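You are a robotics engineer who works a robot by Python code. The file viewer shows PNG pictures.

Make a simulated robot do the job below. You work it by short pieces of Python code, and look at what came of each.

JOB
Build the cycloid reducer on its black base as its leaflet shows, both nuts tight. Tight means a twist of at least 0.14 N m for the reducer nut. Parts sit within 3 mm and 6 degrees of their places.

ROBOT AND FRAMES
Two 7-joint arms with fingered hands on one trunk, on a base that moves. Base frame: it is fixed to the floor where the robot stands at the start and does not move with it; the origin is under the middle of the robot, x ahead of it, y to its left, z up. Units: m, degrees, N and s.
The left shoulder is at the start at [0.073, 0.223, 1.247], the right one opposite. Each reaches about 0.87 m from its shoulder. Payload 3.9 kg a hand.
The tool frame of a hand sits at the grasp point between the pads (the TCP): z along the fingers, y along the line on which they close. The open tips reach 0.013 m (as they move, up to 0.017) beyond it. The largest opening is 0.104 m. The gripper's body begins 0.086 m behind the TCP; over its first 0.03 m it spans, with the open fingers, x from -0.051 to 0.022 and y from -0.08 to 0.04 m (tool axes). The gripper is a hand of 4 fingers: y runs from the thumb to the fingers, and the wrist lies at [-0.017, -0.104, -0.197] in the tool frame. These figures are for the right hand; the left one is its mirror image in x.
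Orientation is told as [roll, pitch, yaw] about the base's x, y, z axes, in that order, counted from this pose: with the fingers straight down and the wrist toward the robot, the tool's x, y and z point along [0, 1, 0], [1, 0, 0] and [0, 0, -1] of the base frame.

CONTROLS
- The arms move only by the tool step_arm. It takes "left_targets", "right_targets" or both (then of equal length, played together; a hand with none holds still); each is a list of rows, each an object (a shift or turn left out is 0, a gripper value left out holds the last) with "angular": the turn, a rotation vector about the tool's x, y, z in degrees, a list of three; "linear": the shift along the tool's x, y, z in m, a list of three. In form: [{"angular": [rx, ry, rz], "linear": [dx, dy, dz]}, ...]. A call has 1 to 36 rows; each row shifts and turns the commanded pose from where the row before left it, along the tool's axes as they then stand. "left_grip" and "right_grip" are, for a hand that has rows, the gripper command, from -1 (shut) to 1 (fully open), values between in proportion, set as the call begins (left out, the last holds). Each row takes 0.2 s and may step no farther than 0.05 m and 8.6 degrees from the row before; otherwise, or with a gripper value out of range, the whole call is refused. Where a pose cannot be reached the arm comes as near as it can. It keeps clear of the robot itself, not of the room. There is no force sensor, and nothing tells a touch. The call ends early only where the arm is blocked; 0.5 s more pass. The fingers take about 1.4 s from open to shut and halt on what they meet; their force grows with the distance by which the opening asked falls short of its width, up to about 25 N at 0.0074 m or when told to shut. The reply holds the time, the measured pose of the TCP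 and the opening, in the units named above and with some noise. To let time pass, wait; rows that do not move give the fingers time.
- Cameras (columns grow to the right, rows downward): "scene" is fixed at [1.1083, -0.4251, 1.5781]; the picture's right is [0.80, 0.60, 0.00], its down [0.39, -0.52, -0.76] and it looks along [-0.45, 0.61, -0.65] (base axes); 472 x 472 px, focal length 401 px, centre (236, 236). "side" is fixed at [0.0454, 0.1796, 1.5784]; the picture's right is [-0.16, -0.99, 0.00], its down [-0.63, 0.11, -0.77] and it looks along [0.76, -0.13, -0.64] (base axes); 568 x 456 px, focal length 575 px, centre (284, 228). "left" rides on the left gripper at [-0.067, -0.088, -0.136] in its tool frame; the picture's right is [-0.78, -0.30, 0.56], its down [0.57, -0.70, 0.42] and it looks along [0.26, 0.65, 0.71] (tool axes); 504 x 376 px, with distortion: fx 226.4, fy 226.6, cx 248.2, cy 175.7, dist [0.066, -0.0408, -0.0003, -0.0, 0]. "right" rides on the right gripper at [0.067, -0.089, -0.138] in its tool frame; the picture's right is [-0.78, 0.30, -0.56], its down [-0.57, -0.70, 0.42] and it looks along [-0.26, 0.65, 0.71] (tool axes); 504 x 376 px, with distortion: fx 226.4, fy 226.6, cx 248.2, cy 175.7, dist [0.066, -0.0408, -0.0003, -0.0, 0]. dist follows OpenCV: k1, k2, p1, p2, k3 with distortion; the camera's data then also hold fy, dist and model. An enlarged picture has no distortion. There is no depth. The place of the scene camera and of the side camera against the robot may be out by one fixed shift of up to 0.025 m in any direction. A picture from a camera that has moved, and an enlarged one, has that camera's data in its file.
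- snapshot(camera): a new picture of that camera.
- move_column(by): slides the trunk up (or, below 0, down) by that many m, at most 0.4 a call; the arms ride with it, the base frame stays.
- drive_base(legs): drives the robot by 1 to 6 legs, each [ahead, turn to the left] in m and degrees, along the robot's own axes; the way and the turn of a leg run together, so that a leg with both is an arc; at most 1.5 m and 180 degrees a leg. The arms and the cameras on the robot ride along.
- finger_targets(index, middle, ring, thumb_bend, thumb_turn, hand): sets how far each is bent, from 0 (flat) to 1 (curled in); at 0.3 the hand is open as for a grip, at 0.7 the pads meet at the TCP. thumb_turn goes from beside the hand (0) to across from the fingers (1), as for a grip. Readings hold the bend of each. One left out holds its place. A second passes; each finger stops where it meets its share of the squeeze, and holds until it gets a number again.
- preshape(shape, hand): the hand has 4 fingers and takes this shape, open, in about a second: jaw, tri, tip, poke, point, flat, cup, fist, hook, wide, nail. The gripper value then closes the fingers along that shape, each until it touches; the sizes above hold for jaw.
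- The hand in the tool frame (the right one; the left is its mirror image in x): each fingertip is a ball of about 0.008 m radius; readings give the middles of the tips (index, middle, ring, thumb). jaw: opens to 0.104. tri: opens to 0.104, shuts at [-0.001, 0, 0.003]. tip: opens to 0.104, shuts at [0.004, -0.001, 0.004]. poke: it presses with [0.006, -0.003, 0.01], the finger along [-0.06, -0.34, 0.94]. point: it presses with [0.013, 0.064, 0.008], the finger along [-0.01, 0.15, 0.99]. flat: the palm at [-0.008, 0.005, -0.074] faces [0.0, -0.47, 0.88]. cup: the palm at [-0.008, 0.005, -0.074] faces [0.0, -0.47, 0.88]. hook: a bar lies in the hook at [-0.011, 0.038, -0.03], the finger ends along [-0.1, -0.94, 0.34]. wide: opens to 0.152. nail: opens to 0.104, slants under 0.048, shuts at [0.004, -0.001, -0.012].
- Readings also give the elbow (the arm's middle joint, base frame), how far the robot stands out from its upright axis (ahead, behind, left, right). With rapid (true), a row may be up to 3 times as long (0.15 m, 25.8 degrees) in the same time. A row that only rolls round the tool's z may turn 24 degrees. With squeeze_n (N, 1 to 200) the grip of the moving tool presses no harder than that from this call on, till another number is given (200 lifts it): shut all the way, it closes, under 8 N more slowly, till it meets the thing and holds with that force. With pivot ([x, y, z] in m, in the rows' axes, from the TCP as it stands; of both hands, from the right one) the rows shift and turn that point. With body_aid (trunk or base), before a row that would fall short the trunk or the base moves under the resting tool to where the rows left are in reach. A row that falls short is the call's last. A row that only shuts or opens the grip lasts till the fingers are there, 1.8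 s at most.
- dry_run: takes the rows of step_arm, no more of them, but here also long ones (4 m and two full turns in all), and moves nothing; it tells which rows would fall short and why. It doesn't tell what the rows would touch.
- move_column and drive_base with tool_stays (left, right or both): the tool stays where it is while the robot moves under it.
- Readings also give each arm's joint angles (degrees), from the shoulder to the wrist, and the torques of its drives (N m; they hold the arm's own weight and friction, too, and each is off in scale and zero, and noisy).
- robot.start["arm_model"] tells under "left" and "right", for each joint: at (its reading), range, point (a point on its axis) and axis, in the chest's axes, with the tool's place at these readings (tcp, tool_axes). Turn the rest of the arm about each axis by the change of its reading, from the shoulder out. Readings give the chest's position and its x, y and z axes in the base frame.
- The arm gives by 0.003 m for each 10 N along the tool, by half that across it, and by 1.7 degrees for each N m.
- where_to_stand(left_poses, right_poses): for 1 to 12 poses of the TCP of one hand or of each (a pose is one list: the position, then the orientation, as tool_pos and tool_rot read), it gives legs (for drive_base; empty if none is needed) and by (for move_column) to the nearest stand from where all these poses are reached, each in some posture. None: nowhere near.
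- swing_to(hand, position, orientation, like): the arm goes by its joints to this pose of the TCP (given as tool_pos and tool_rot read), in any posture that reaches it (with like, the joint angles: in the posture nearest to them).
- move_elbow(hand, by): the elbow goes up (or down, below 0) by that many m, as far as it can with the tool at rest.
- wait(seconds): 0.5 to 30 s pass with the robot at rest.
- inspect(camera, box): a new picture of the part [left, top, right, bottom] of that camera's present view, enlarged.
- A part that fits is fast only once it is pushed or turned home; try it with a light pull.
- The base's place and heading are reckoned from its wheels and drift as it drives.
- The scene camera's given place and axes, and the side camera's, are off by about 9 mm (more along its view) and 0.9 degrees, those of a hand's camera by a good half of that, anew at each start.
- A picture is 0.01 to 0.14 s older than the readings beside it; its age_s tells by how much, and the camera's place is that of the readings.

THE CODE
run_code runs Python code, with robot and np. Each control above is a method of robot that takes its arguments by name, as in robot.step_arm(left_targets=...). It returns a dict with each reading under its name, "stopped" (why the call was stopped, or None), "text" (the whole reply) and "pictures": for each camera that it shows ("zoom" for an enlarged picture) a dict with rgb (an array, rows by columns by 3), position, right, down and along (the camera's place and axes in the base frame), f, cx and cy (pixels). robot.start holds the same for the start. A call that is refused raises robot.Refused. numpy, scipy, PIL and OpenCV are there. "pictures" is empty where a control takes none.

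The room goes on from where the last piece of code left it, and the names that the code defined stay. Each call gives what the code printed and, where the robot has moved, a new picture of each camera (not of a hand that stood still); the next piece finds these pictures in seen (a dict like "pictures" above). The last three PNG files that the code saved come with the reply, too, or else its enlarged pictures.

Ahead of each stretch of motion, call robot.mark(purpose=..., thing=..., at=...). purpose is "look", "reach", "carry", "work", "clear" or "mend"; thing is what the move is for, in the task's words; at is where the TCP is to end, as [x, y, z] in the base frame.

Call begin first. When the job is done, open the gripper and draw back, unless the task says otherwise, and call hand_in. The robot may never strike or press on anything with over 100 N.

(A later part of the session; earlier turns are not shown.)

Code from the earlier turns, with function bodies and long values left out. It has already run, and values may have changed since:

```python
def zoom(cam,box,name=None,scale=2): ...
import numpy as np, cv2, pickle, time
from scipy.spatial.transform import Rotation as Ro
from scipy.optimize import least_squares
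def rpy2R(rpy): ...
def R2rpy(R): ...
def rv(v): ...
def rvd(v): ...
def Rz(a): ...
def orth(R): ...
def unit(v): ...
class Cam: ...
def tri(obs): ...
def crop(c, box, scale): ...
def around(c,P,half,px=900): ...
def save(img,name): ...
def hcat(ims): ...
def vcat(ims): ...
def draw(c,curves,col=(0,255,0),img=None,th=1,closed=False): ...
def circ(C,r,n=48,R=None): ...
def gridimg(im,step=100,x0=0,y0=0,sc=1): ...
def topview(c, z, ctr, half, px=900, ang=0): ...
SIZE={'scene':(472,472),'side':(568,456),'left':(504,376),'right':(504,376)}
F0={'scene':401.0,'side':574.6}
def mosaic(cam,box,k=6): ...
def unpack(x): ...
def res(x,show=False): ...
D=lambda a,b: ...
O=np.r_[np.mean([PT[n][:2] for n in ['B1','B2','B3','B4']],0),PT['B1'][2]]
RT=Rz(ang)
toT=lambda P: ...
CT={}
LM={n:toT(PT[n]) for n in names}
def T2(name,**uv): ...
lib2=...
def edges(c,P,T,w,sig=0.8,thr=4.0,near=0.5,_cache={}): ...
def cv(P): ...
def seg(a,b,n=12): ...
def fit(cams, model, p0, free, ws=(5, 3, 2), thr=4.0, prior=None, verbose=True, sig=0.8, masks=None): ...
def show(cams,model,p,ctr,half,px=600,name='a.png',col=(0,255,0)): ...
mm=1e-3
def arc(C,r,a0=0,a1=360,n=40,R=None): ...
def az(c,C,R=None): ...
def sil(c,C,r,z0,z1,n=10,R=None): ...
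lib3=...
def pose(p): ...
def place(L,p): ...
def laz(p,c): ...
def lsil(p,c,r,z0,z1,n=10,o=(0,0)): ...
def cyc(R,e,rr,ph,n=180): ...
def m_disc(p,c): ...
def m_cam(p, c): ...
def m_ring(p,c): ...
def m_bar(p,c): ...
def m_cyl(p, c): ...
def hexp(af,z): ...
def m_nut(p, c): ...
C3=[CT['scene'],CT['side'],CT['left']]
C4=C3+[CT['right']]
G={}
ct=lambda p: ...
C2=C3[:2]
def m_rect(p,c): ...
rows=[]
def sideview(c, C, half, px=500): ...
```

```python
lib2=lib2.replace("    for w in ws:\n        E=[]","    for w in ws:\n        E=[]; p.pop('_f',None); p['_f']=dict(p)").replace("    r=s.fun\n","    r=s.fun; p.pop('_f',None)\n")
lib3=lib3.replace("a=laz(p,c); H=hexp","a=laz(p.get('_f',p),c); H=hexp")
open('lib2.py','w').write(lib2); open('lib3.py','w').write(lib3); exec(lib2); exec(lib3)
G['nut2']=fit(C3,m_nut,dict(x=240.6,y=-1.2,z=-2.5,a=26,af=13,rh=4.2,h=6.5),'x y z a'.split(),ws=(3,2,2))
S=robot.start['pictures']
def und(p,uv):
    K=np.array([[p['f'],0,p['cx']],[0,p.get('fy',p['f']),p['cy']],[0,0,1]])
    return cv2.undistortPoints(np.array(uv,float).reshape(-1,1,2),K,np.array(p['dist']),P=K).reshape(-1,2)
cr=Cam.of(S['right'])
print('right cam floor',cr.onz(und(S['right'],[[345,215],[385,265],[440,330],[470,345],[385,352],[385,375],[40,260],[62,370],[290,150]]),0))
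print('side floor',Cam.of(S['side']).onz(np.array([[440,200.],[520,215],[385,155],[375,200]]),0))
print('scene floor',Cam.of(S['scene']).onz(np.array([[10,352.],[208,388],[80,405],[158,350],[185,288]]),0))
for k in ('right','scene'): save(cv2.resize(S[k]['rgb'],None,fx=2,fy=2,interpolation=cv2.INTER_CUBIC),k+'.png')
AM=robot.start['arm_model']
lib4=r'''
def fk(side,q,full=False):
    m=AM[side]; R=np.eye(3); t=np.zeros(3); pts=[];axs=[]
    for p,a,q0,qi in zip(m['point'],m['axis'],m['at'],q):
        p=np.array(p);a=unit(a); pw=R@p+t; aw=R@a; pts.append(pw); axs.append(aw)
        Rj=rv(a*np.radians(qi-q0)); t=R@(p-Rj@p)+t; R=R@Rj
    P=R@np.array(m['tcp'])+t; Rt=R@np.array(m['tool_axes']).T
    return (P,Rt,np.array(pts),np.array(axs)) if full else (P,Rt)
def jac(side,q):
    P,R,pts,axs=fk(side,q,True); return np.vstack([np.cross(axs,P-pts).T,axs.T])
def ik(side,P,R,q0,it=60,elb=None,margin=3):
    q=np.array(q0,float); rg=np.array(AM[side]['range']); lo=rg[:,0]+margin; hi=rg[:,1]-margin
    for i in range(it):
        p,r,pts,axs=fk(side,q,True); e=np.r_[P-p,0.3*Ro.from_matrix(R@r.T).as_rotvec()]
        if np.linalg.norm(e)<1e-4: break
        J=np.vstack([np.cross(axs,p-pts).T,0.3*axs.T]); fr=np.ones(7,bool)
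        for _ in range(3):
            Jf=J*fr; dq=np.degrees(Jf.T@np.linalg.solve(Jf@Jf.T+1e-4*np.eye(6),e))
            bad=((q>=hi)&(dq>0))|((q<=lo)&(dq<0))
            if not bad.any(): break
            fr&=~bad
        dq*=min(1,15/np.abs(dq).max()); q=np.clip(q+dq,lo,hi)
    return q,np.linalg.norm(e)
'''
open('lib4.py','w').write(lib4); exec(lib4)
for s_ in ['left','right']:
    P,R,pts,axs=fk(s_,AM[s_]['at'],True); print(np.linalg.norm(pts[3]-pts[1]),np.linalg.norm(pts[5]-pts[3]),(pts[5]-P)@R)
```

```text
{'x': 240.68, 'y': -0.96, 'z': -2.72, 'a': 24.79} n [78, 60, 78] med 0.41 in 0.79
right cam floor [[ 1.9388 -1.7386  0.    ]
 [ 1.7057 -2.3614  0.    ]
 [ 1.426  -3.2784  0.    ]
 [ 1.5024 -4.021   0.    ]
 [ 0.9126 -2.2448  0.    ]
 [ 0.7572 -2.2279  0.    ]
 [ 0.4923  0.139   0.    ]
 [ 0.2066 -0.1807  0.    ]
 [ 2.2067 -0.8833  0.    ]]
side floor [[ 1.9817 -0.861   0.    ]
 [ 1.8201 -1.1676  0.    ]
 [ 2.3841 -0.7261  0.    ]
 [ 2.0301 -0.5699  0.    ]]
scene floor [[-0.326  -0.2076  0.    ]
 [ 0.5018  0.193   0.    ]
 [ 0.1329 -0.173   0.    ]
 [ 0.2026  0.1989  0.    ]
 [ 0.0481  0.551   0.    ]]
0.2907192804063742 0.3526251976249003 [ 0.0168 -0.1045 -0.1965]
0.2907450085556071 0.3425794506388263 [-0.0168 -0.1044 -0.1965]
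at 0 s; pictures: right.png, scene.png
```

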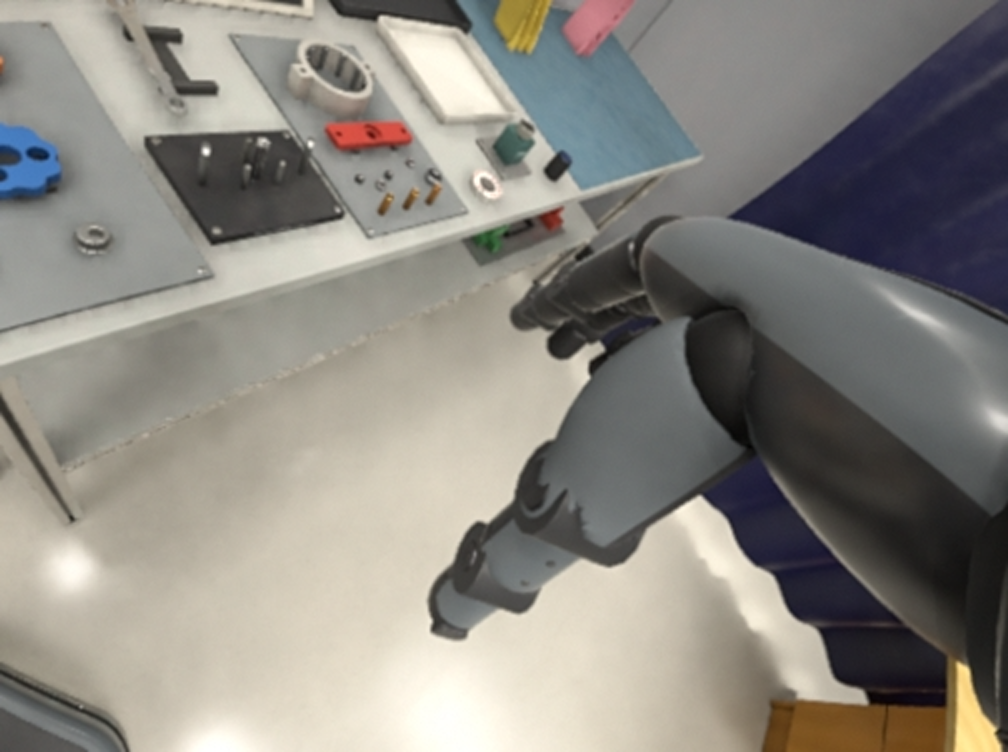

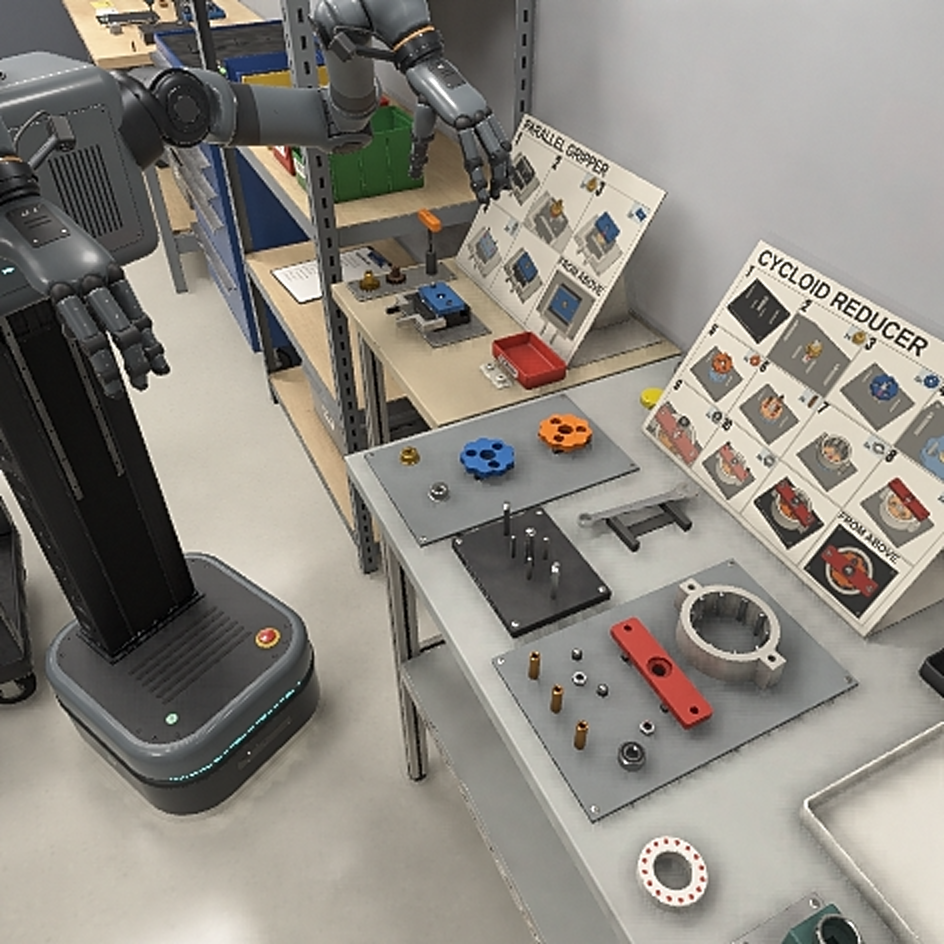

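```python
def yawrange(side,P,q0,step=6):
    q,e=np.array(q0,float),0
    p0,_=fk(side,q)
    for s_ in np.linspace(0,1,6)[1:]: q,e=ik(side,p0+(P-p0)*s_,rpy2R([0,0,0]),q)
    if e>1e-3: return None,q
    out=[]
    for sg in (-1,1):
        qq=q.copy(); y=0
        while abs(y)<200:
            q2,e=ik(side,P,rpy2R([0,0,y+sg*step]),qq,it=20)
            if e>1e-3 or np.abs(q2-qq).max()>30: break
            qq=q2;y+=sg*step
        out.append((y,np.round(qq)))
    return out,q
qa=np.array(AM['right']['at']); qb=qa+[0,0,0,0,180,-2*qa[5],180]
for nm,q0 in (('a',qa),('b',qb)):
  for z in (-0.3,-0.42,-0.52):
    for x in (0.4,0.5):
        for y in (-0.2,0.0):
            o,q=yawrange('right',np.array([x,y,z]),q0)
            print(nm,x,y,z,np.round(q),o and (o[0][0],o[1][0]), o and o[0][1], o and o[1][1])
```

```text
a 0.4 -0.2 -0.3 [  26.   91.  -40.  141. -136.   62. -109.] (-204, 36) [ 54.  69. -69.  96. -66.  92.  58.] [  27.  100.  -48.  131. -105.   29. -167.]
a 0.4 0.0 -0.3 [  57.   43.  -66.  128. -148.   95.  -93.] (-204, 66) [ 64.  39. -72.  86. -69.  87.  79.] [  79.   63.  -92.  119. -103.   32. -169.]
a 0.5 -0.2 -0.3 [  36.   77.  -44.  121. -132.   63. -122.] (-204, 30) [ 62.  55. -70.  69. -68. 100.  49.] [  35.   83.  -48.  113. -106.   41. -168.]
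a 0.5 0.0 -0.3 [  58.   42.  -62.  111. -144.   85. -105.] (-204, 54) [ 71.  28. -74.  57. -66.  94.  64.] [  74.   57.  -83.  103. -102.   37. -169.]
a 0.4 -0.2 -0.42 [  20.   76.  -53.  129. -159.   58. -106.] (-204, 42) [ 29.  50. -45.  83. -93. 100.  52.] [  40.   86.  -78.  117. -118.   18. -169.]
a 0.4 0.0 -0.42 [  51.   39.  -79.  117. -161.   83.  -88.] (-204, 156) [ 41.  24. -54.  72. -97.  95.  69.] [ 112.    3. -144.   78. -161.  -54. -143.]
a 0.5 -0.2 -0.42 [  30.   67.  -53.  111. -149.   54. -118.] (-204, 30) [ 43.  37. -44.  54. -98. 105.  41.] [  38.   74.  -66.  102. -118.   28. -163.]
a 0.5 0.0 -0.42 [  49.   37.  -68.  101. -158.   74. -103.] (-204, 54) [  52.   10.  -41.   40. -108.  101.   52.] [  65.   48.  -89.   91. -111.   27. -169.]
a 0.4 -0.2 -0.52 [ -23.   27.   -9.  110. -161.   46. -169.] None None None
a 0.4 0.0 -0.52 [  64.   28. -104.  100. -160.   70.  -67.] (-204, 24) [  28.    7.  -31.   56. -130.   99.   52.] [  91.   13. -131.  101. -161.   49.  -47.]
a 0.5 -0.2 -0.52 [  27.   57.  -59.   97. -160.   46. -115.] (-204, 36) [  40.   19.  -19.   31. -131.  102.   25.] [  56.   62. -101.   84. -109.    6. -167.]
a 0.5 0.0 -0.52 [  52.   30.  -83.   85. -161.   62.  -92.] (-108, 120) [  58.  -12.  -47.   16. -159.   97.  -32.] [  85.    4. -144.   45. -161.  -51. -123.]
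b 0.4 -0.2 -0.3 [-21. -20. -19. 141. -22. -87.  -9.] None None None
b 0.4 0.0 -0.3 [  28.   31.  -68.  133.    1. -104.   79.] (-48, 204) [  -4.  -18.  -51.  106.  -56. -112.   74.] [  69.   27.  -69.   99.  106. -110. -115.]
b 0.5 -0.2 -0.3 [ 27.  74. -52. 134.  27. -67.  74.] (-90, 204) [  68.   56.  -82.  117.   68. -112.  166.] [  70.   51.  -74.   94.  103. -112. -145.]
b 0.5 0.0 -0.3 [ 54.  42. -75. 122.  24. -88.  90.] (-78, 204) [  81.   24.  -87.   98.   74. -112.  169.] [  80.   20.  -77.   71.  109. -110. -135.]
b 0.4 -0.2 -0.42 [-24.  25. -27. 129.  -8. -64.  33.] (-108, 204) [  -5.  -20.  -15.   97.  -56. -112.  109.] [  40.   48.  -62.  107.   81. -112. -139.]
b 0.4 0.0 -0.42 [ 24.  34. -77. 119.  -7. -86.  86.] (-72, 204) [  -1.  -17.  -47.   85.  -48. -112.  109.] [  78.   21.  -96.   86.  112.  -87. -128.]
b 0.5 -0.2 -0.42 [ 21.  64. -61. 118.  10. -57.  77.] (-102, 204) [  49.   42.  -74.   98.   53. -112.  169.] [  69.   41.  -90.   81.  100.  -97. -152.]
b 0.5 0.0 -0.42 [ 44.  36. -81. 107.  10. -76.  92.] (-84, 78) [  60.   13.  -83.   80.   52. -112.  165.] [  86.   43. -118.  104.   77.   -8.    6.]
b 0.4 -0.2 -0.52 [-15.  41. -41. 112. -14. -49.  60.] (-132, 204) [   4.  -17.   -7.   76.  -39. -112.  141.] [  84.   27. -144.   71.  -42.   61.    5.]
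b 0.4 0.0 -0.52 [ 27.  32. -87. 102. -10. -73.  98.] (-102, 204) [  11.  -20.  -39.   59.  -27. -112.  147.] [  83.   -1. -144.   49.  -26.   71.   12.]
b 0.5 -0.2 -0.52 [ 17.  53. -65. 100.  -1. -47.  80.] (-162, 204) [  41.  -14.   24.   37.  -29. -109.  169.] [  76.   18. -144.   38.  -35.   78.   -8.]
b 0.5 0.0 -0.52 [ 37.  28. -84.  89.   1. -64.  94.] (-114, 144) [ 53. -20. -55.  17.  29. -99. 164.] [  71.    5. -144.   26.    2.   70.   38.]
at 0 s; pictures: none, as the robot has not moved
```

```python
rs=[robot.snapshot(camera='side') for i in range(6)]
print(rs[0].keys()); print(rs[0]['text'])
for k in ['right_tool_pos','right_tool_rot','right_joint torques','right_joint angles','right_width','robot x, y, heading']:
    if k in rs[0]: a=np.array([r[k] for r in rs]); print(k,a.mean(0),a.std(0))
def path(legs,n=10):
    x=np.zeros(3);out=[x.copy()]
    for s_,t in legs:
        for i in range(n):
            h=np.radians(x[2]+t/n/2); dl=s_/n*(np.sinc(t/n/360)); x=x+[dl*np.cos(h),dl*np.sin(h),t/n]; out.append(x.copy())
    return np.array(out)
goal=O[:2]+(RT@[0,-0.5,0])[:2]
mk=lambda x:[[0.2,x[0]],[x[1],0],[0.14,63.75-x[0]]]
s=least_squares(lambda x:path(mk(x))[-1,:2]-goal,[-40,0.3]); legs=mk(s.x); print(goal,legs)
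for p in path(legs)[::3]:
    R=Rz(p[2]); f=lambda v:np.round(toT(R@v+[p[0],p[1],0])[:2],2)
    print(np.round(p,2),'ctr',f([0,0,0]),'Lelb',f([0.12,0.55,0]),'Lhand',f([0.54,0.36,0]),'cornerFL',f([0.21,0.21,0]),'Relbow(base)',np.round(R@[0.24,-0.53,0]+[p[0],p[1],0],2)[:2],'rearR(base)',np.round(R@[-0.21,-0.21,0]+[p[0],p[1],0],2)[:2])
```

```text
dict_keys(['stopped', 'text', 'taken', 'pictures'])
taken
[ 0.547  -0.3295] [[0.2, np.float64(-47.028557883940415)], [np.float64(0.36794645636946727), 0], [0.14, np.float64(110.77855788394041)]]
[0. 0. 0.] ctr [-0.64 -0.45] Lelb [-0.78  0.1 ] Lhand [-0.31  0.12] cornerFL [-0.54 -0.17] Relbow(base) [ 0.24 -0.53] rearR(base) [-0.21 -0.21]
[  0.06  -0.01 -14.11] ctr [-0.58 -0.43] Lelb [-0.58  0.14] Lhand [-0.13  0.04] cornerFL [-0.42 -0.18] Relbow(base) [ 0.16 -0.58] rearR(base) [-0.2  -0.16]
[  0.12  -0.03 -28.22] ctr [-0.52 -0.42] Lelb [-0.38  0.12] Lhand [ 0.03 -0.08] cornerFL [-0.3  -0.22] Relbow(base) [ 0.08 -0.61] rearR(base) [-0.17 -0.11]
[  0.16  -0.06 -42.33] ctr [-0.46 -0.43] Lelb [-0.19  0.06] Lhand [ 0.16 -0.24] cornerFL [-0.2  -0.29] Relbow(base) [-0.02 -0.62] rearR(base) [-0.13 -0.08]
[  0.23  -0.13 -47.03] ctr [-0.38 -0.47] Lelb [-0.07  0.01] Lhand [ 0.26 -0.32] cornerFL [-0.1  -0.34] Relbow(base) [ 0.   -0.67] rearR(base) [-0.07 -0.12]
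[  0.3   -0.21 -47.03] ctr [-0.27 -0.51] Lelb [ 0.04 -0.03] Lhand [ 0.36 -0.36] cornerFL [ 0.   -0.38] Relbow(base) [ 0.08 -0.75] rearR(base) [ 0.01 -0.2 ]
[  0.38  -0.29 -47.03] ctr [-0.17 -0.54] Lelb [ 0.14 -0.07] Lhand [ 0.47 -0.4 ] cornerFL [ 0.1  -0.42] Relbow(base) [ 0.15 -0.83] rearR(base) [ 0.08 -0.28]
[  0.44  -0.36 -35.95] ctr [-0.09 -0.57] Lelb [ 0.13 -0.05] Lhand [ 0.51 -0.31] cornerFL [ 0.16 -0.4 ] Relbow(base) [ 0.32 -0.93] rearR(base) [ 0.15 -0.4 ]
[ 0.48 -0.37 -2.72] ctr [-0.04 -0.57] Lelb [-0.15 -0.01] Lhand [ 0.31 -0.02] cornerFL [ 0.07 -0.29] Relbow(base) [ 0.69 -0.91] rearR(base) [ 0.26 -0.57]
[ 0.52 -0.36 30.52] ctr [-0.01 -0.54] Lelb [-0.41 -0.14] Lhand [-0.02  0.11] cornerFL [-0.07 -0.25] Relbow(base) [ 0.99 -0.69] rearR(base) [ 0.44 -0.65]
[ 0.55 -0.33 63.75] ctr [-0.  -0.5] Lelb [-0.55 -0.38] Lhand [-0.36  0.04] cornerFL [-0.21 -0.29] Relbow(base) [ 1.13 -0.35] rearR(base) [ 0.64 -0.61]
at 0 s; pictures: none, as the robot has not moved
```

```python
mk=lambda x:[[0.15,float(x[0])],[float(x[1]),0],[0.06,float(63.75-x[0])]]
s=least_squares(lambda x:path(mk(x))[-1,:2]-goal,[-40,0.3]); legs=mk(s.x); print(legs)
robot.mark(purpose='reach',thing='brass cam (drive to the table with the reducer parts)',at=[0.44,0.25,1.196])
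r=robot.drive_base(legs=legs)
print(r['text'])
```

```text
[[0.15, -39.180106265690355], [0.4610391274330635, 0], [0.06, 102.93010626569036]]
time: 9.1
left_tool_pos: [0.4598, 0.2509, 1.1958]
left_tool_rot: [0.0, 0.1, 61.8]
left_width: 0.1039
left_shape: jaw
left_bend: [0.3, 0.3, 0.3, 0.3, 0.98]
left_fingertips: [[-0.0121, 0.0584, 0.0029], [0.0108, 0.0602, 0.0037], [0.0348, 0.0603, -0.0005], [-0.0003, -0.0599, 0.0012]]
left_joint angles: [8.3, 71.7, 22.8, 133.9, 72.2, -96.5, 36.9]
left_joint torques: [10.7, 12.9, 7.66, 0.3, -1.29, 0.45, 0.04]
left_elbow: [0.1654, 0.0153, 1.1723]
right_tool_pos: [0.8855, 0.0062, 1.186]
right_tool_rot: [0.0, -0.1, 61.7]
right_width: 0.1033
right_shape: jaw
right_bend: [0.3, 0.3, 0.3, 0.3, 0.98]
right_fingertips: [[0.0123, 0.0591, 0.0028], [-0.011, 0.0596, 0.0042], [-0.0346, 0.0603, 0.0], [-0.0001, -0.0607, 0.002]]
right_joint angles: [62.9, 76.8, -30.2, 125.1, -104.7, 93.6, -121.6]
right_joint torques: [14.99, 4.66, 10.15, -3.63, -0.03, -0.22, 0.08]
right_elbow: [1.0691, -0.336, 1.2806]
trunk travel left (down, up): [-0.7, 0.24]
robot x, y, heading: [0.5451, -0.3298, 62.1]
stands out: [0.548, 0.241, 0.577, 0.538]
chest position: [0.5452, -0.3298, 1.2485]
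chest axes: [[0.474, 0.8805, -0.0005], [-0.8805, 0.474, -0.0001], [0.0001, 0.0005, 1.0]]
at 9 s; pictures: scene, right, left, side
```

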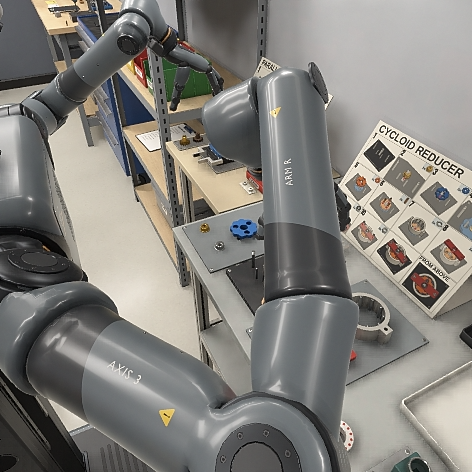

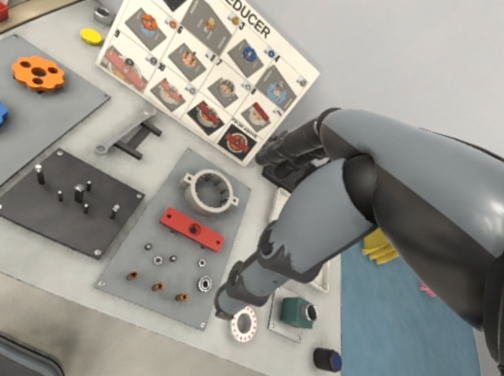

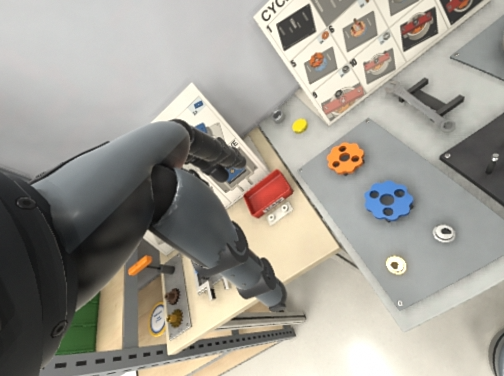

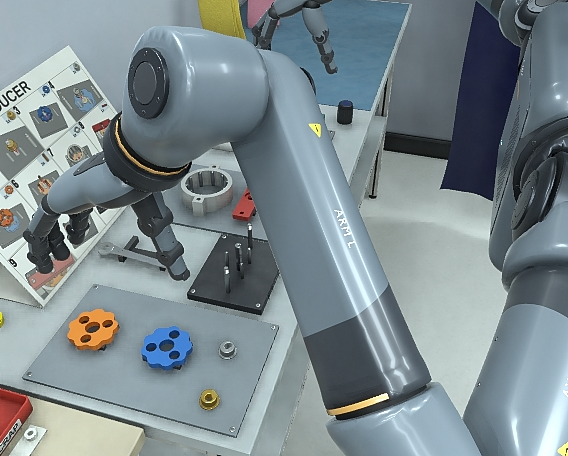

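```python
RD=r
a=Cam.of(zoom('side',[15,170,215,300])); b=Cam.of(zoom('left',[170,110,320,330])); c=Cam.of(zoom('right',[190,110,340,330])); d_=Cam.of(zoom('scene',[150,30,240,120]))
save(vcat([hcat([cv2.resize(a.img,None,fx=1.5,fy=1.5),cv2.resize(d_.img,None,fx=1.45,fy=1.45)]),hcat([cv2.resize(b.img,None,fx=1.5,fy=1.5),cv2.resize(c.img,None,fx=1.5,fy=1.5)])]),'a.png')
ML=mosaic('left',[290,100,504,335]); MR=mosaic('right',[0,25,260,340])
save(gridimg(ML.img),'b.png'); save(gridimg(MR.img),'c.png')
```

```text
at 9 s; pictures: a.png, b.png, c.png
```

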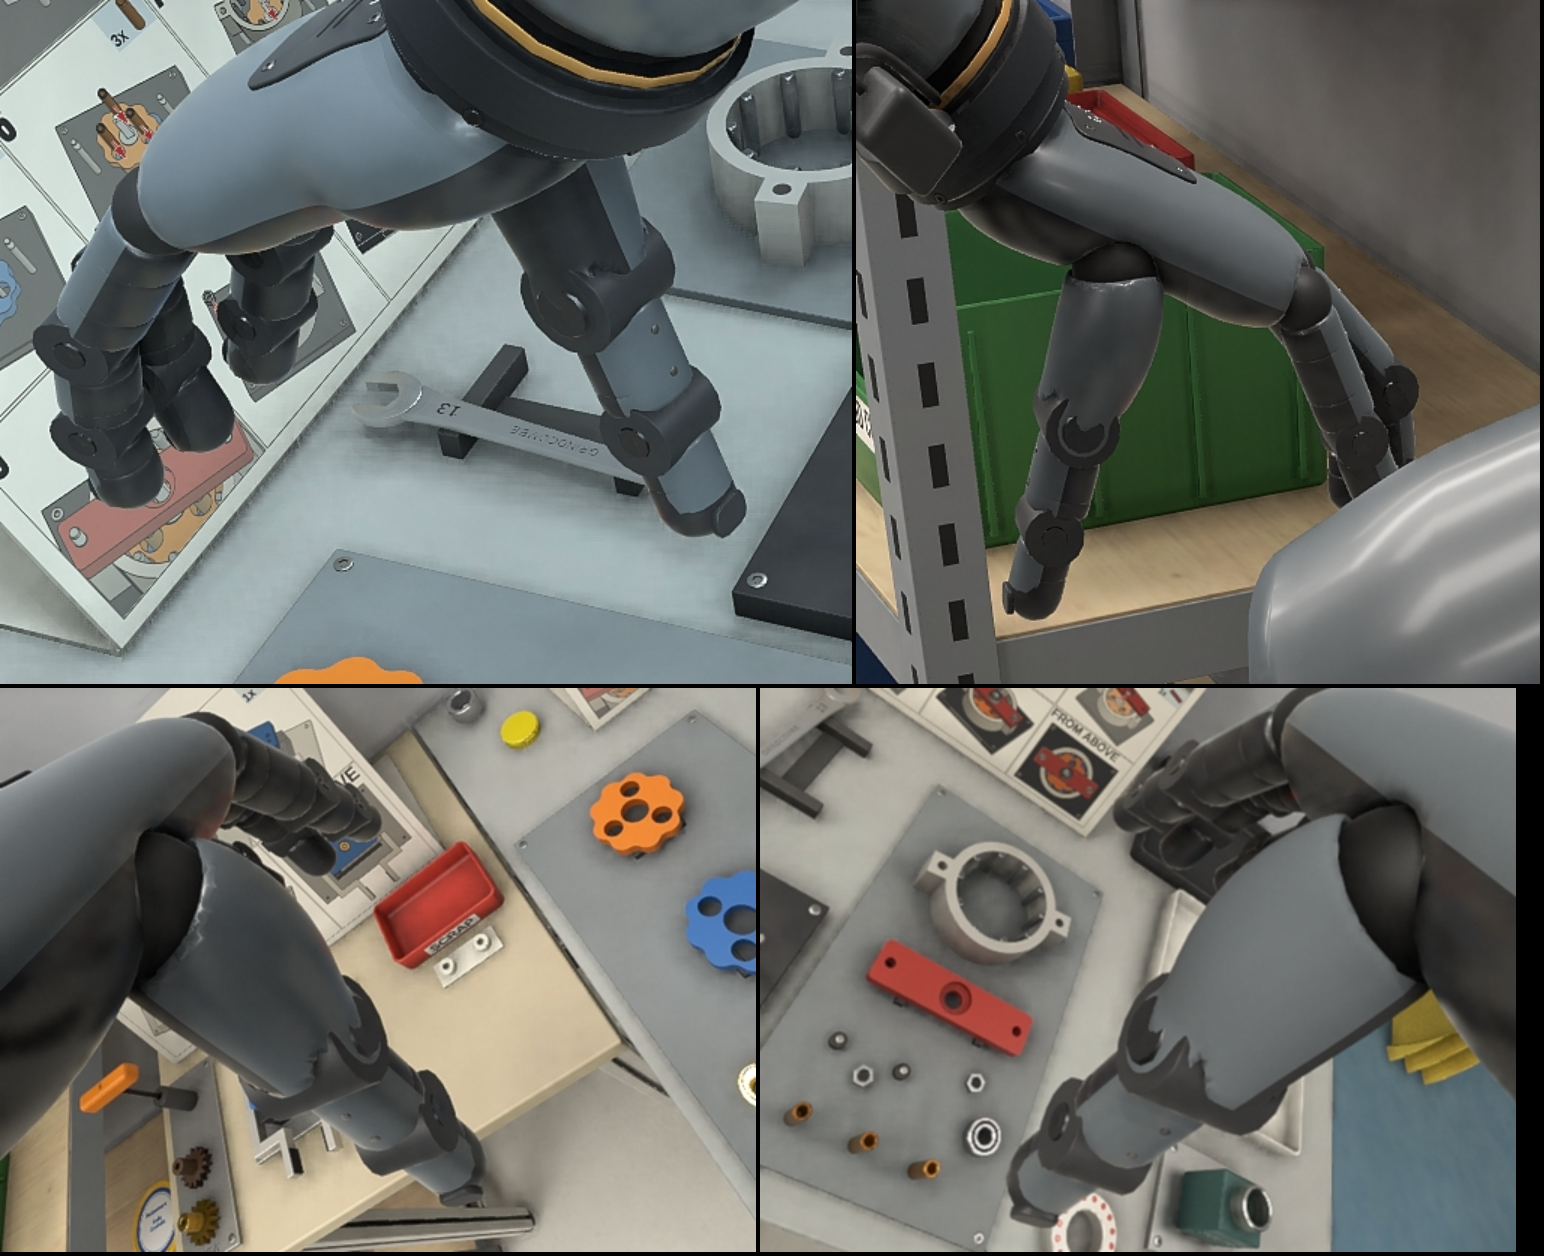

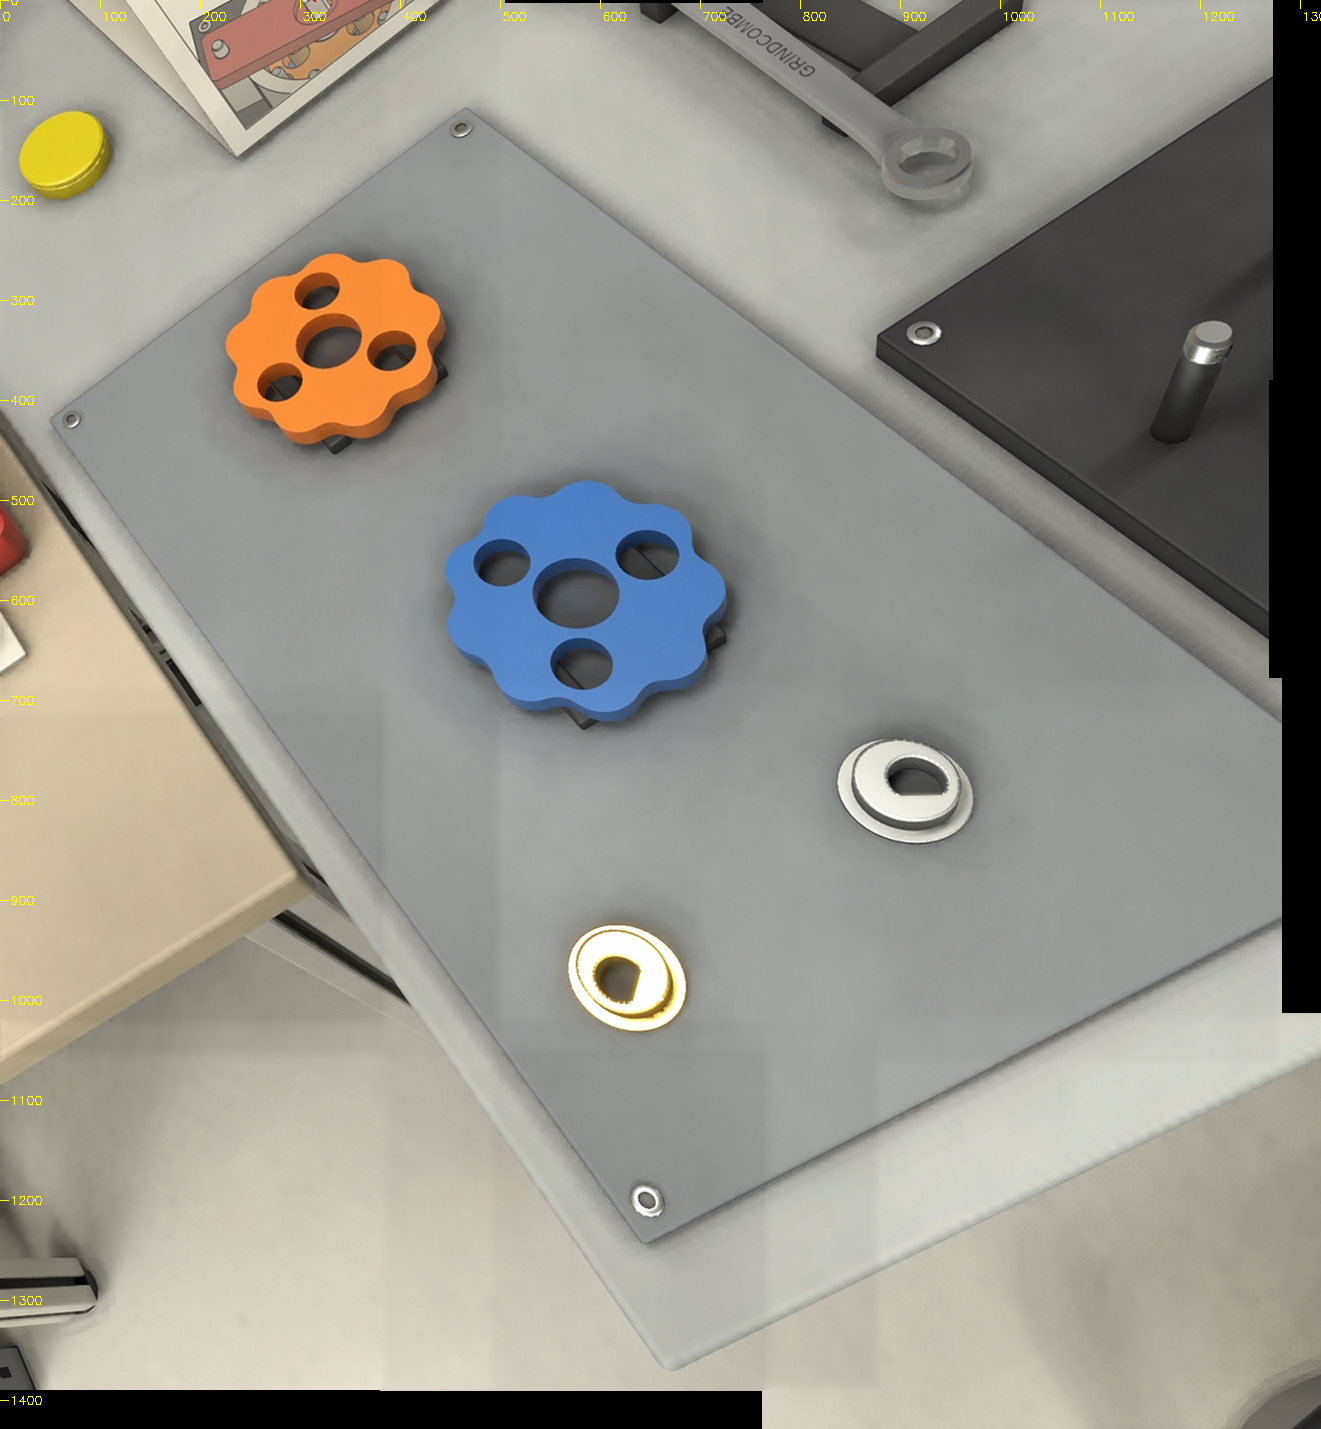

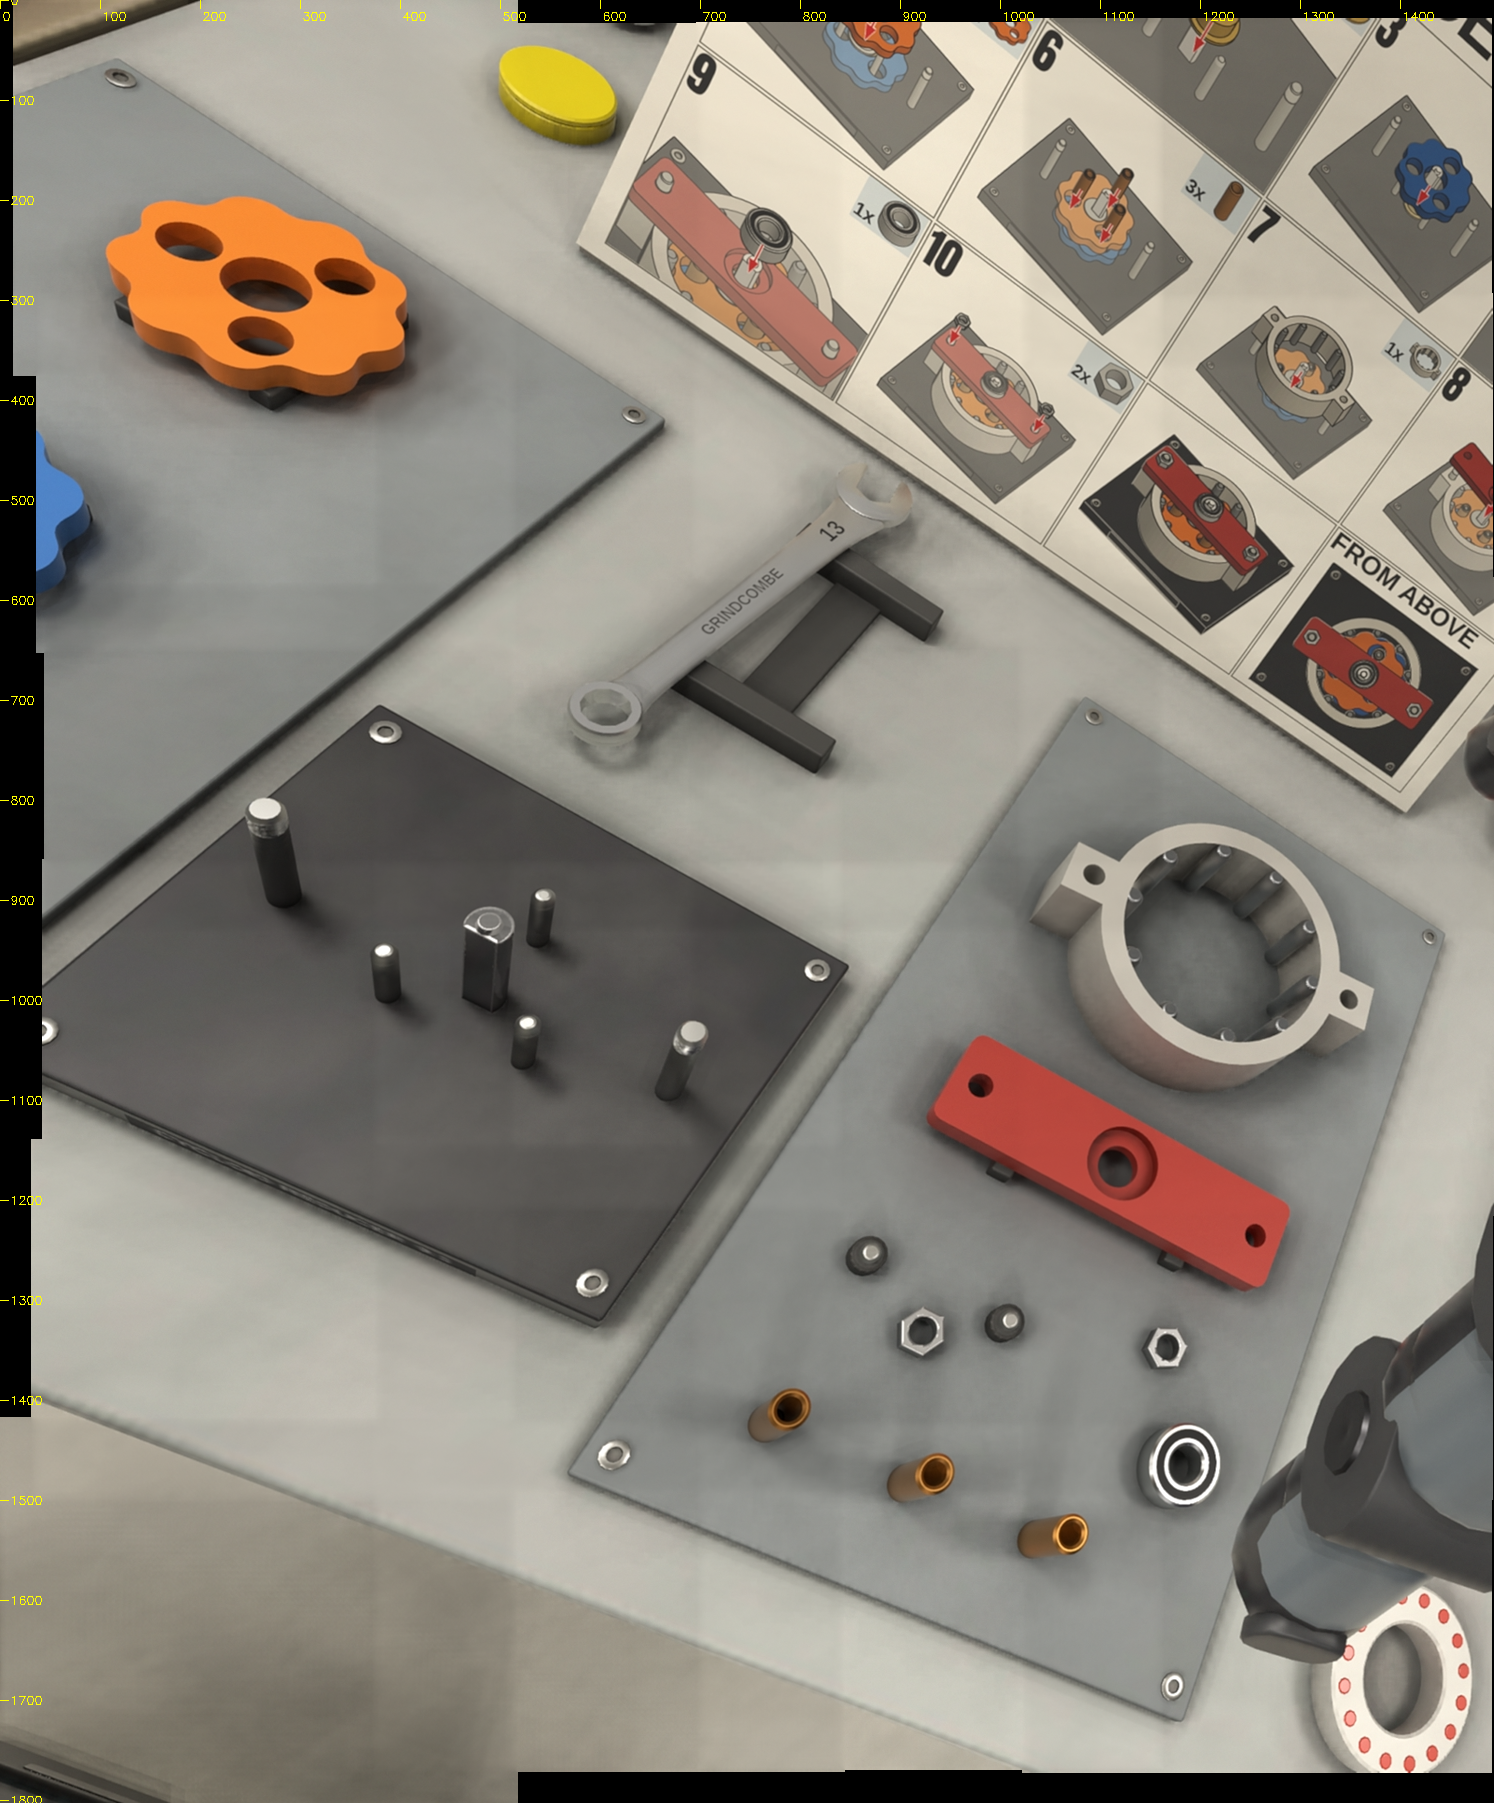

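```python
lib5=r'''
SCR={}
for k,(cx_,L_,w0,w1,z_) in dict(A=(-195.15,92,-92,222,-7.8),C=(195.15,92,-92,222,-7.8),B=(0,72,-57,57,0)).items():
    for i,(sx,y) in enumerate([(-1,w0),(1,w0),(1,w1),(-1,w1)]): SCR[k+str(i+1)]=np.array([cx_+sx*L_,y,z_])*mm
def find_screw(c,P,search=4):
    half=search+5; px=int(half*2*10)
    im=topview(c,P[2],P,half*mm,px).astype(np.float32).mean(2)
    g=(np.arange(71)-35)*0.1; rr=np.hypot(*np.meshgrid(g,g))
    t=np.clip((rr-2.05)/0.4,-1,1).astype(np.float32); m=(rr<3.4).astype(np.float32)
    s=cv2.matchTemplate(im,t,cv2.TM_CCOEFF_NORMED,mask=m); s[~np.isfinite(s)]=-1
    j,i=np.unravel_index(s.argmax(),s.shape)
    Q=P+np.array([(i+35.5)*0.1-half,half-(j+35.5)*0.1,0])*mm
    return c.proj(Q),float(s.max())
def pnp(c,obs,prior=None):
    Ps=np.array([o[0] for o in obs]); uv=np.array([o[1] for o in obs])
    def res(x):
        r=(c.moved(x[:3],x[3:]).proj(Ps)-uv).ravel()
        return np.r_[r,x[:3]/prior[0],x[3:]/prior[1]] if prior else r
    s=least_squares(res,np.zeros(6),x_scale=1e-3,loss='soft_l1'); return c.moved(s.x[:3],s.x[3:]),s.fun[:2*len(obs)].reshape(-1,2)
def locate(c,curves,pts=(),ws=(4,2,2),thr=4,prior=None,verbose=True):
    L=[cv(q) for q in curves]; P=np.vstack([l[0] for l in L]); T=np.vstack([l[1] for l in L]); c0=c; x=np.zeros(6)
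    for w in ws:
        uv,n,ok=edges(c,P,T,w,thr=thr)
        def res(x):
            k=c0.moved(x[:3],x[3:]); r=[((k.proj(P[ok])-uv[ok])*n[ok]).sum(1)]
            for Q,u in pts: r.append(2.5*(k.proj(Q)-u))
            if prior: r+=[x[:3]/prior[0],x[3:]/prior[1]]
            return np.concatenate(r)
        s=least_squares(res,x,x_scale=1e-3,loss='cauchy',f_scale=max(0.5,w/5)); x=s.x; c=c0.moved(x[:3],x[3:])
    cov=np.linalg.inv(s.jac.T@s.jac)*0.5**2*4
    if verbose: print('locate: shift',np.round(x[:3]*1000,2),'turn',np.round(np.degrees(x[3:]),2),'n',ok.sum(),len(pts),'med',round(float(np.median(np.abs(s.fun))),2),'sd',np.round(np.sqrt(np.diag(cov))[:3]*1000,2))
    c.cov=cov
    return c
def inview(c,P,m=12):
    q=(P-c.pos)@c.R[2]; u,v=c.proj(P); H,W=c.img.shape[:2]
    return q>0.02 and m<u<W-m and m<v<H-m and c.img[int(v)-m+1:int(v)+m-1:4,int(u)-m+1:int(u)+m-1:4].max(2).min()>0
def studs(c,z0=2,z1=42):
    return sum([sil(c,np.array([x,0.1*mm,0]),3.85*mm,z0*mm,z1*mm,14) for x in (-57*mm,57.1*mm)],[])
'''
open('lib5.py','w').write(lib5); exec(lib5)
# check on the first mosaics
for c in ['scene','side','left']:
    e=[];
    for n,P in SCR.items():
        uv,sco=find_screw(CT[c],P,2); e.append(np.r_[(CT[c].onz(uv,P[2])-P)[:2]*1000,sco])
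    e=np.array(e); print(c,'mean',e.mean(0),'sd',e.std(0))
def B2T0(c): return c.at(toT(c.pos),c.R@RT)
cl,e=pnp(B2T0(ML),[(SCR['A1'],(647,1200)),(SCR['A3'],(461,128)),(SCR['A4'],(71,419)),(SCR['B4'],(924,332)),(LM['S1'],(1213,334))]); print(e.ravel())
cr,e=pnp(B2T0(MR),[(SCR[n],uv) for n,uv in dict(A4=(120,77),A3=(635,414),B4=(385,731),B3=(817,970),B2=(592,1282),C1=(614,1454),C2=(1173,1686),C3=(1429,936),C4=(1094,716)).items()]); print(e.ravel())
MODEL=dict(blue=m_disc,orange=m_disc,ring=m_ring,bar=m_bar)
static=['blue','orange','ring','bar']
def scr_pts(c,search=3,th=0.6,skip=()):
    out=[]
    for n,P in SCR.items():
        if n not in skip and inview(c,P):
            uv,sco=find_screw(c,P,search)
            if sco>th: out.append((P,uv))
    return out
def stat(c): return sum([MODEL[k](G[k],c) for k in static],[])+studs(c)
cl=locate(cl,stat(cl),scr_pts(cl)); cr=locate(cr,stat(cr),scr_pts(cr))
def tool(r,s_): return np.array(r[s_+'_tool_pos']),rpy2R(r[s_+'_tool_rot'])
HE0={}
for s_ in ('left','right'):
    P,R=tool(robot.start,s_); c=Cam.of(S[s_]); HE0[s_]=((c.pos-P)@R,c.R@R); print(s_,HE0[s_])
    P,R=tool(RD,s_); c=Cam.of(RD['pictures'][s_]); print((c.pos-P)@R,c.R@R)
for s_,c,m in (('left',cl,ML),('right',cr,MR)):
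    c0=B2T0(m); print(s_,'pos',c.pos,'diff',c.pos-c0.pos,np.degrees(Ro.from_matrix(c.R.T@c0.R).as_rotvec()))
```

```text
scene mean [-0.5167  0.3083  0.6383] sd [0.6712 0.3707 0.0581]
side mean [-0.0333  0.0167  0.6233] sd [0.1404 0.0745 0.0802]
left mean [0.4667 0.0167 0.6699] sd [0.481  0.5328 0.0718]
[-0.0759 -0.158  -0.3706 -0.5093  0.1858  0.2505  0.1286  1.3139  0.076  -0.3832]
[ 0.2151 -0.1847 -1.4293 -0.1146  0.2043  0.4024 -0.0252 -0.2129 -0.096  -0.0927  0.1506 -0.2696  0.0267  0.086   0.4203  0.4416 -0.0718  0.1569]
locate: shift [-0.67 -0.58 -0.87] turn [ 0.07 -0.06  0.  ] n 641 4 med 0.11 sd [0.8  0.43 0.39]
locate: shift [0.34 0.81 0.09] turn [-0.09  0.06  0.01] n 806 8 med 0.11 sd [0.17 0.34 0.22]
left (array([-0.0665, -0.0875, -0.1354]), array([[-0.7756, -0.2963,  0.5574],
       [ 0.5732, -0.7004,  0.4253],
       [ 0.2644,  0.6493,  0.7131]]))
Traceback (most recent call last):
  File "code21", line 66, in <module>
    P,R=tool(RD,s_); c=Cam.of(RD['pictures'][s_]); print((c.pos-P)@R,c.R@R)
                              ~~~~~~~~~~~~~~^^^^
KeyError: 'left'
at 9 s; pictures: none, as the robot has not moved
```

```python
for n in ['A1','A2','B1','B2','B4','C1']:
    P=SCR[n]*1000
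    fit(C3,lambda p,c:place([arc([0,0,0],p['r'],n=30)],p),dict(x=P[0],y=P[1],z=P[2]-0.7,r=4.3),'x y z r'.split(),ws=(3,2,2))
for n in ['A1','B1']:
    P=SCR[n]*1000
    fit(C3,lambda p,c:place([arc([0,0,0],p['r'],n=30)],p),dict(x=P[0],y=P[1],z=P[2],r=2.1),'x y z r'.split(),ws=(2,1.5))
for s_ in ('left','right'):
    P,R=tool(robot.start,s_); c=Cam.of(S[s_]); HE0[s_]=((c.pos-P)@R,c.R@R); print(s_,HE0[s_])
for s_,c,m in (('left',cl,ML),('right',cr,MR)):
    P,R=tool(RD,s_); print((m.pos-P)@R,np.degrees(Ro.from_matrix((m.R@R).T@HE0[s_][1]).as_rotvec()))
    c0=B2T0(m); print(s_,'pos',c.pos,'diff',c.pos-c0.pos,np.degrees(Ro.from_matrix(c.R.T@c0.R).as_rotvec()))
print([ (k,RD[k]) for k in RD if k not in('text','pictures')][:6])
a=[robot.snapshot(camera='left')['pictures']['left'] for i in range(3)]
print([x['position'] for x in a])
```

```text
{'x': -287.23, 'y': -91.87, 'z': -8.82, 'r': 4.01} n [30, 30, 30] med 0.48 in 0.67
{'x': -103.15, 'y': -92.03, 'z': -8.5, 'r': 4.28} n [30, 30, 30] med 0.26 in 0.83
{'x': -72.25, 'y': -56.99, 'z': -0.28, 'r': 3.73} n [30, 30, 30] med 0.2 in 0.8
{'x': 71.92, 'y': -57.12, 'z': -0.48, 'r': 3.56} n [30, 29, 30] med 0.29 in 0.84
{'x': -72.19, 'y': 57.1, 'z': -0.14, 'r': 3.85} n [30, 30, 29] med 0.19 in 0.91
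{'x': 103.13, 'y': -92.07, 'z': -8.53, 'r': 4.29} n [29, 30, 30] med 0.27 in 0.76
{'x': -287.25, 'y': -91.98, 'z': -7.76, 'r': 2.07} n [30, 30, 30] med 0.14 in 0.96
{'x': -71.98, 'y': -56.94, 'z': 0.05, 'r': 1.97} n [29, 30, 30] med 0.19 in 0.99
left (array([-0.0665, -0.0875, -0.1354]), array([[-0.7756, -0.2963,  0.5574],
       [ 0.5732, -0.7004,  0.4253],
       [ 0.2644,  0.6493,  0.7131]]))
right (array([ 0.0682, -0.0908, -0.1364]), array([[-0.7751,  0.2964, -0.5581],
       [-0.5731, -0.7017,  0.4233],
       [-0.2661,  0.6479,  0.7137]]))
[-0.0656 -0.0885 -0.1359] [ 0.037  -0.034   0.0178]
left pos [-0.2623 -0.1148  0.468 ] diff [ 0.0115 -0.0057  0.0067] [-0.3596  0.0427 -0.6418]
[ 0.0668 -0.0875 -0.1376] [ 0.151   0.0564 -0.0208]
right pos [ 0.0909 -0.1383  0.4463] diff [ 0.0052 -0.003  -0.0065] [-0.1747  0.6055 -0.4564]
[('stopped', None), ('time', 9.1), ('left_tool_pos', [0.4598, 0.2509, 1.1958]), ('left_tool_rot', [0.0, 0.1, 61.8]), ('left_width', 0.1039), ('left_shape', 'jaw')]
[array([0.4759, 0.1421, 1.3319]), array([0.4759, 0.1421, 1.3319]), array([0.4759, 0.1421, 1.3319])]
at 9 s; pictures: none, as the robot has not moved
```

```python
def screws(c,skip=()): return [arc(P,2.03*mm,n=24) for n,P in SCR.items() if n not in skip and inview(c,P)]
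cl=locate(cl,stat(cl)+screws(cl),ws=(2,2)); cr=locate(cr,stat(cr)+screws(cr),ws=(2,2))
HE={'left':(np.array([-0.0665,-0.088,-0.1358]),HE0['left'][1]),'right':(np.array([0.067,-0.089,-0.1378]),HE0['right'][1])}
HEN=dict(HE)
def toolT(c,s_):
    R=c.R.T@HE[s_][1]; return c.pos-R@HE[s_][0],R
def fixedT(name,p):
    c=Cam.of(p); return c.at(CT[name].pos,CT[name].R)
def zf(name,P,k=6):
    # enlarged picture of a fixed camera round the table-frame point P
    W,H=SIZE[name]; c=Cam(CT[name].pos,CT[name].R,F0[name],W/2,H/2); u,v=c.proj(P); w=int(np.ceil(W/k)); h=int(np.ceil(H/k))
    x=int(np.clip(round(u-w/2),0,W-w)); y=int(np.clip(round(v-h/2),0,H-h))
    return fixedT(name,robot.inspect(camera=name,box=[x,y,x+w,y+h])['pictures']['zoom'])
def dpix(c,P):
    q=(np.asarray(P)-c.pos)@c.R.T; x=q[...,:2]/q[...,2:]; r2=(x**2).sum(-1,keepdims=True); r2=np.minimum(r2,2.2)
    return x*(1+0.066*r2-0.0408*r2**2)*226.4+[248.2,175.7]
def zh(s_,c,P,k=6):
    W,H=SIZE[s_]; u,v=dpix(c,P); w=int(np.ceil(W/k)); h=int(np.ceil(H/k))
    x=int(np.clip(round(u-w/2),0,W-w)); y=int(np.clip(round(v-h/2),0,H-h))
    return Cam.of(robot.inspect(camera=s_,box=[x,y,x+w,y+h])['pictures']['zoom']).at(c.pos,c.R)
def ball(c,P,r,a0=0,a1=360,n=40):
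    d=P-c.pos; L=np.linalg.norm(d); d=d/L; e1=unit(c.R[0]-d*(d@c.R[0])); e2=np.cross(d,e1); t=np.radians(np.linspace(a0,a1,n))
    return P-d*r*r/L+r*np.sqrt(1-(r/L)**2)*(np.cos(t)[:,None]*e1+np.sin(t)[:,None]*e2)
TIPV={}
rows=[]
for s_,c in (('left',cl),('right',cr)):
    P,R=toolT(c,s_); tips=np.array(RD[s_+'_fingertips'])@R.T+P; print(s_,P,tips)
    row=[]
    for nm,i in ([('side',3),('scene',3),('side',2),('left',3),('left',0)] if s_=='left' else [('side',3),('side',0),('right',3),('right',0)]):
        z=zf(nm,tips[i]) if nm in F0 else zh(s_,c,tips[i]); TIPV[s_,nm,i]=z
        z2=around(z,tips[i],0.02,300); row.append(draw(z2,[ball(z2,t,0.008) for t in tips]))
    rows.append(hcat(row))
save(vcat(rows),'a.png')
```

```text
locate: shift [-0.75 -0.25 -0.33] turn [ 0.04 -0.1  -0.  ] n 728 0 med 0.12 sd [0.57 0.34 0.29]
locate: shift [-0.11 -0.06 -0.  ] turn [ 0.01 -0.01 -0.  ] n 1017 0 med 0.13 sd [0.15 0.28 0.18]
left [-0.3253 -0.0252  0.331 ] [[-0.3106  0.0325  0.3277]
 [-0.3334  0.0354  0.3268]
 [-0.3573  0.0366  0.331 ]
 [-0.3277 -0.0851  0.3303]]
right [ 0.16   -0.0529  0.3073] [[ 0.1503  0.0067  0.3044]
 [ 0.1736  0.0062  0.3028]
 [ 0.1972  0.0059  0.3067]
 [ 0.1575 -0.1135  0.3056]]
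at 9 s; pictures: a.png
```

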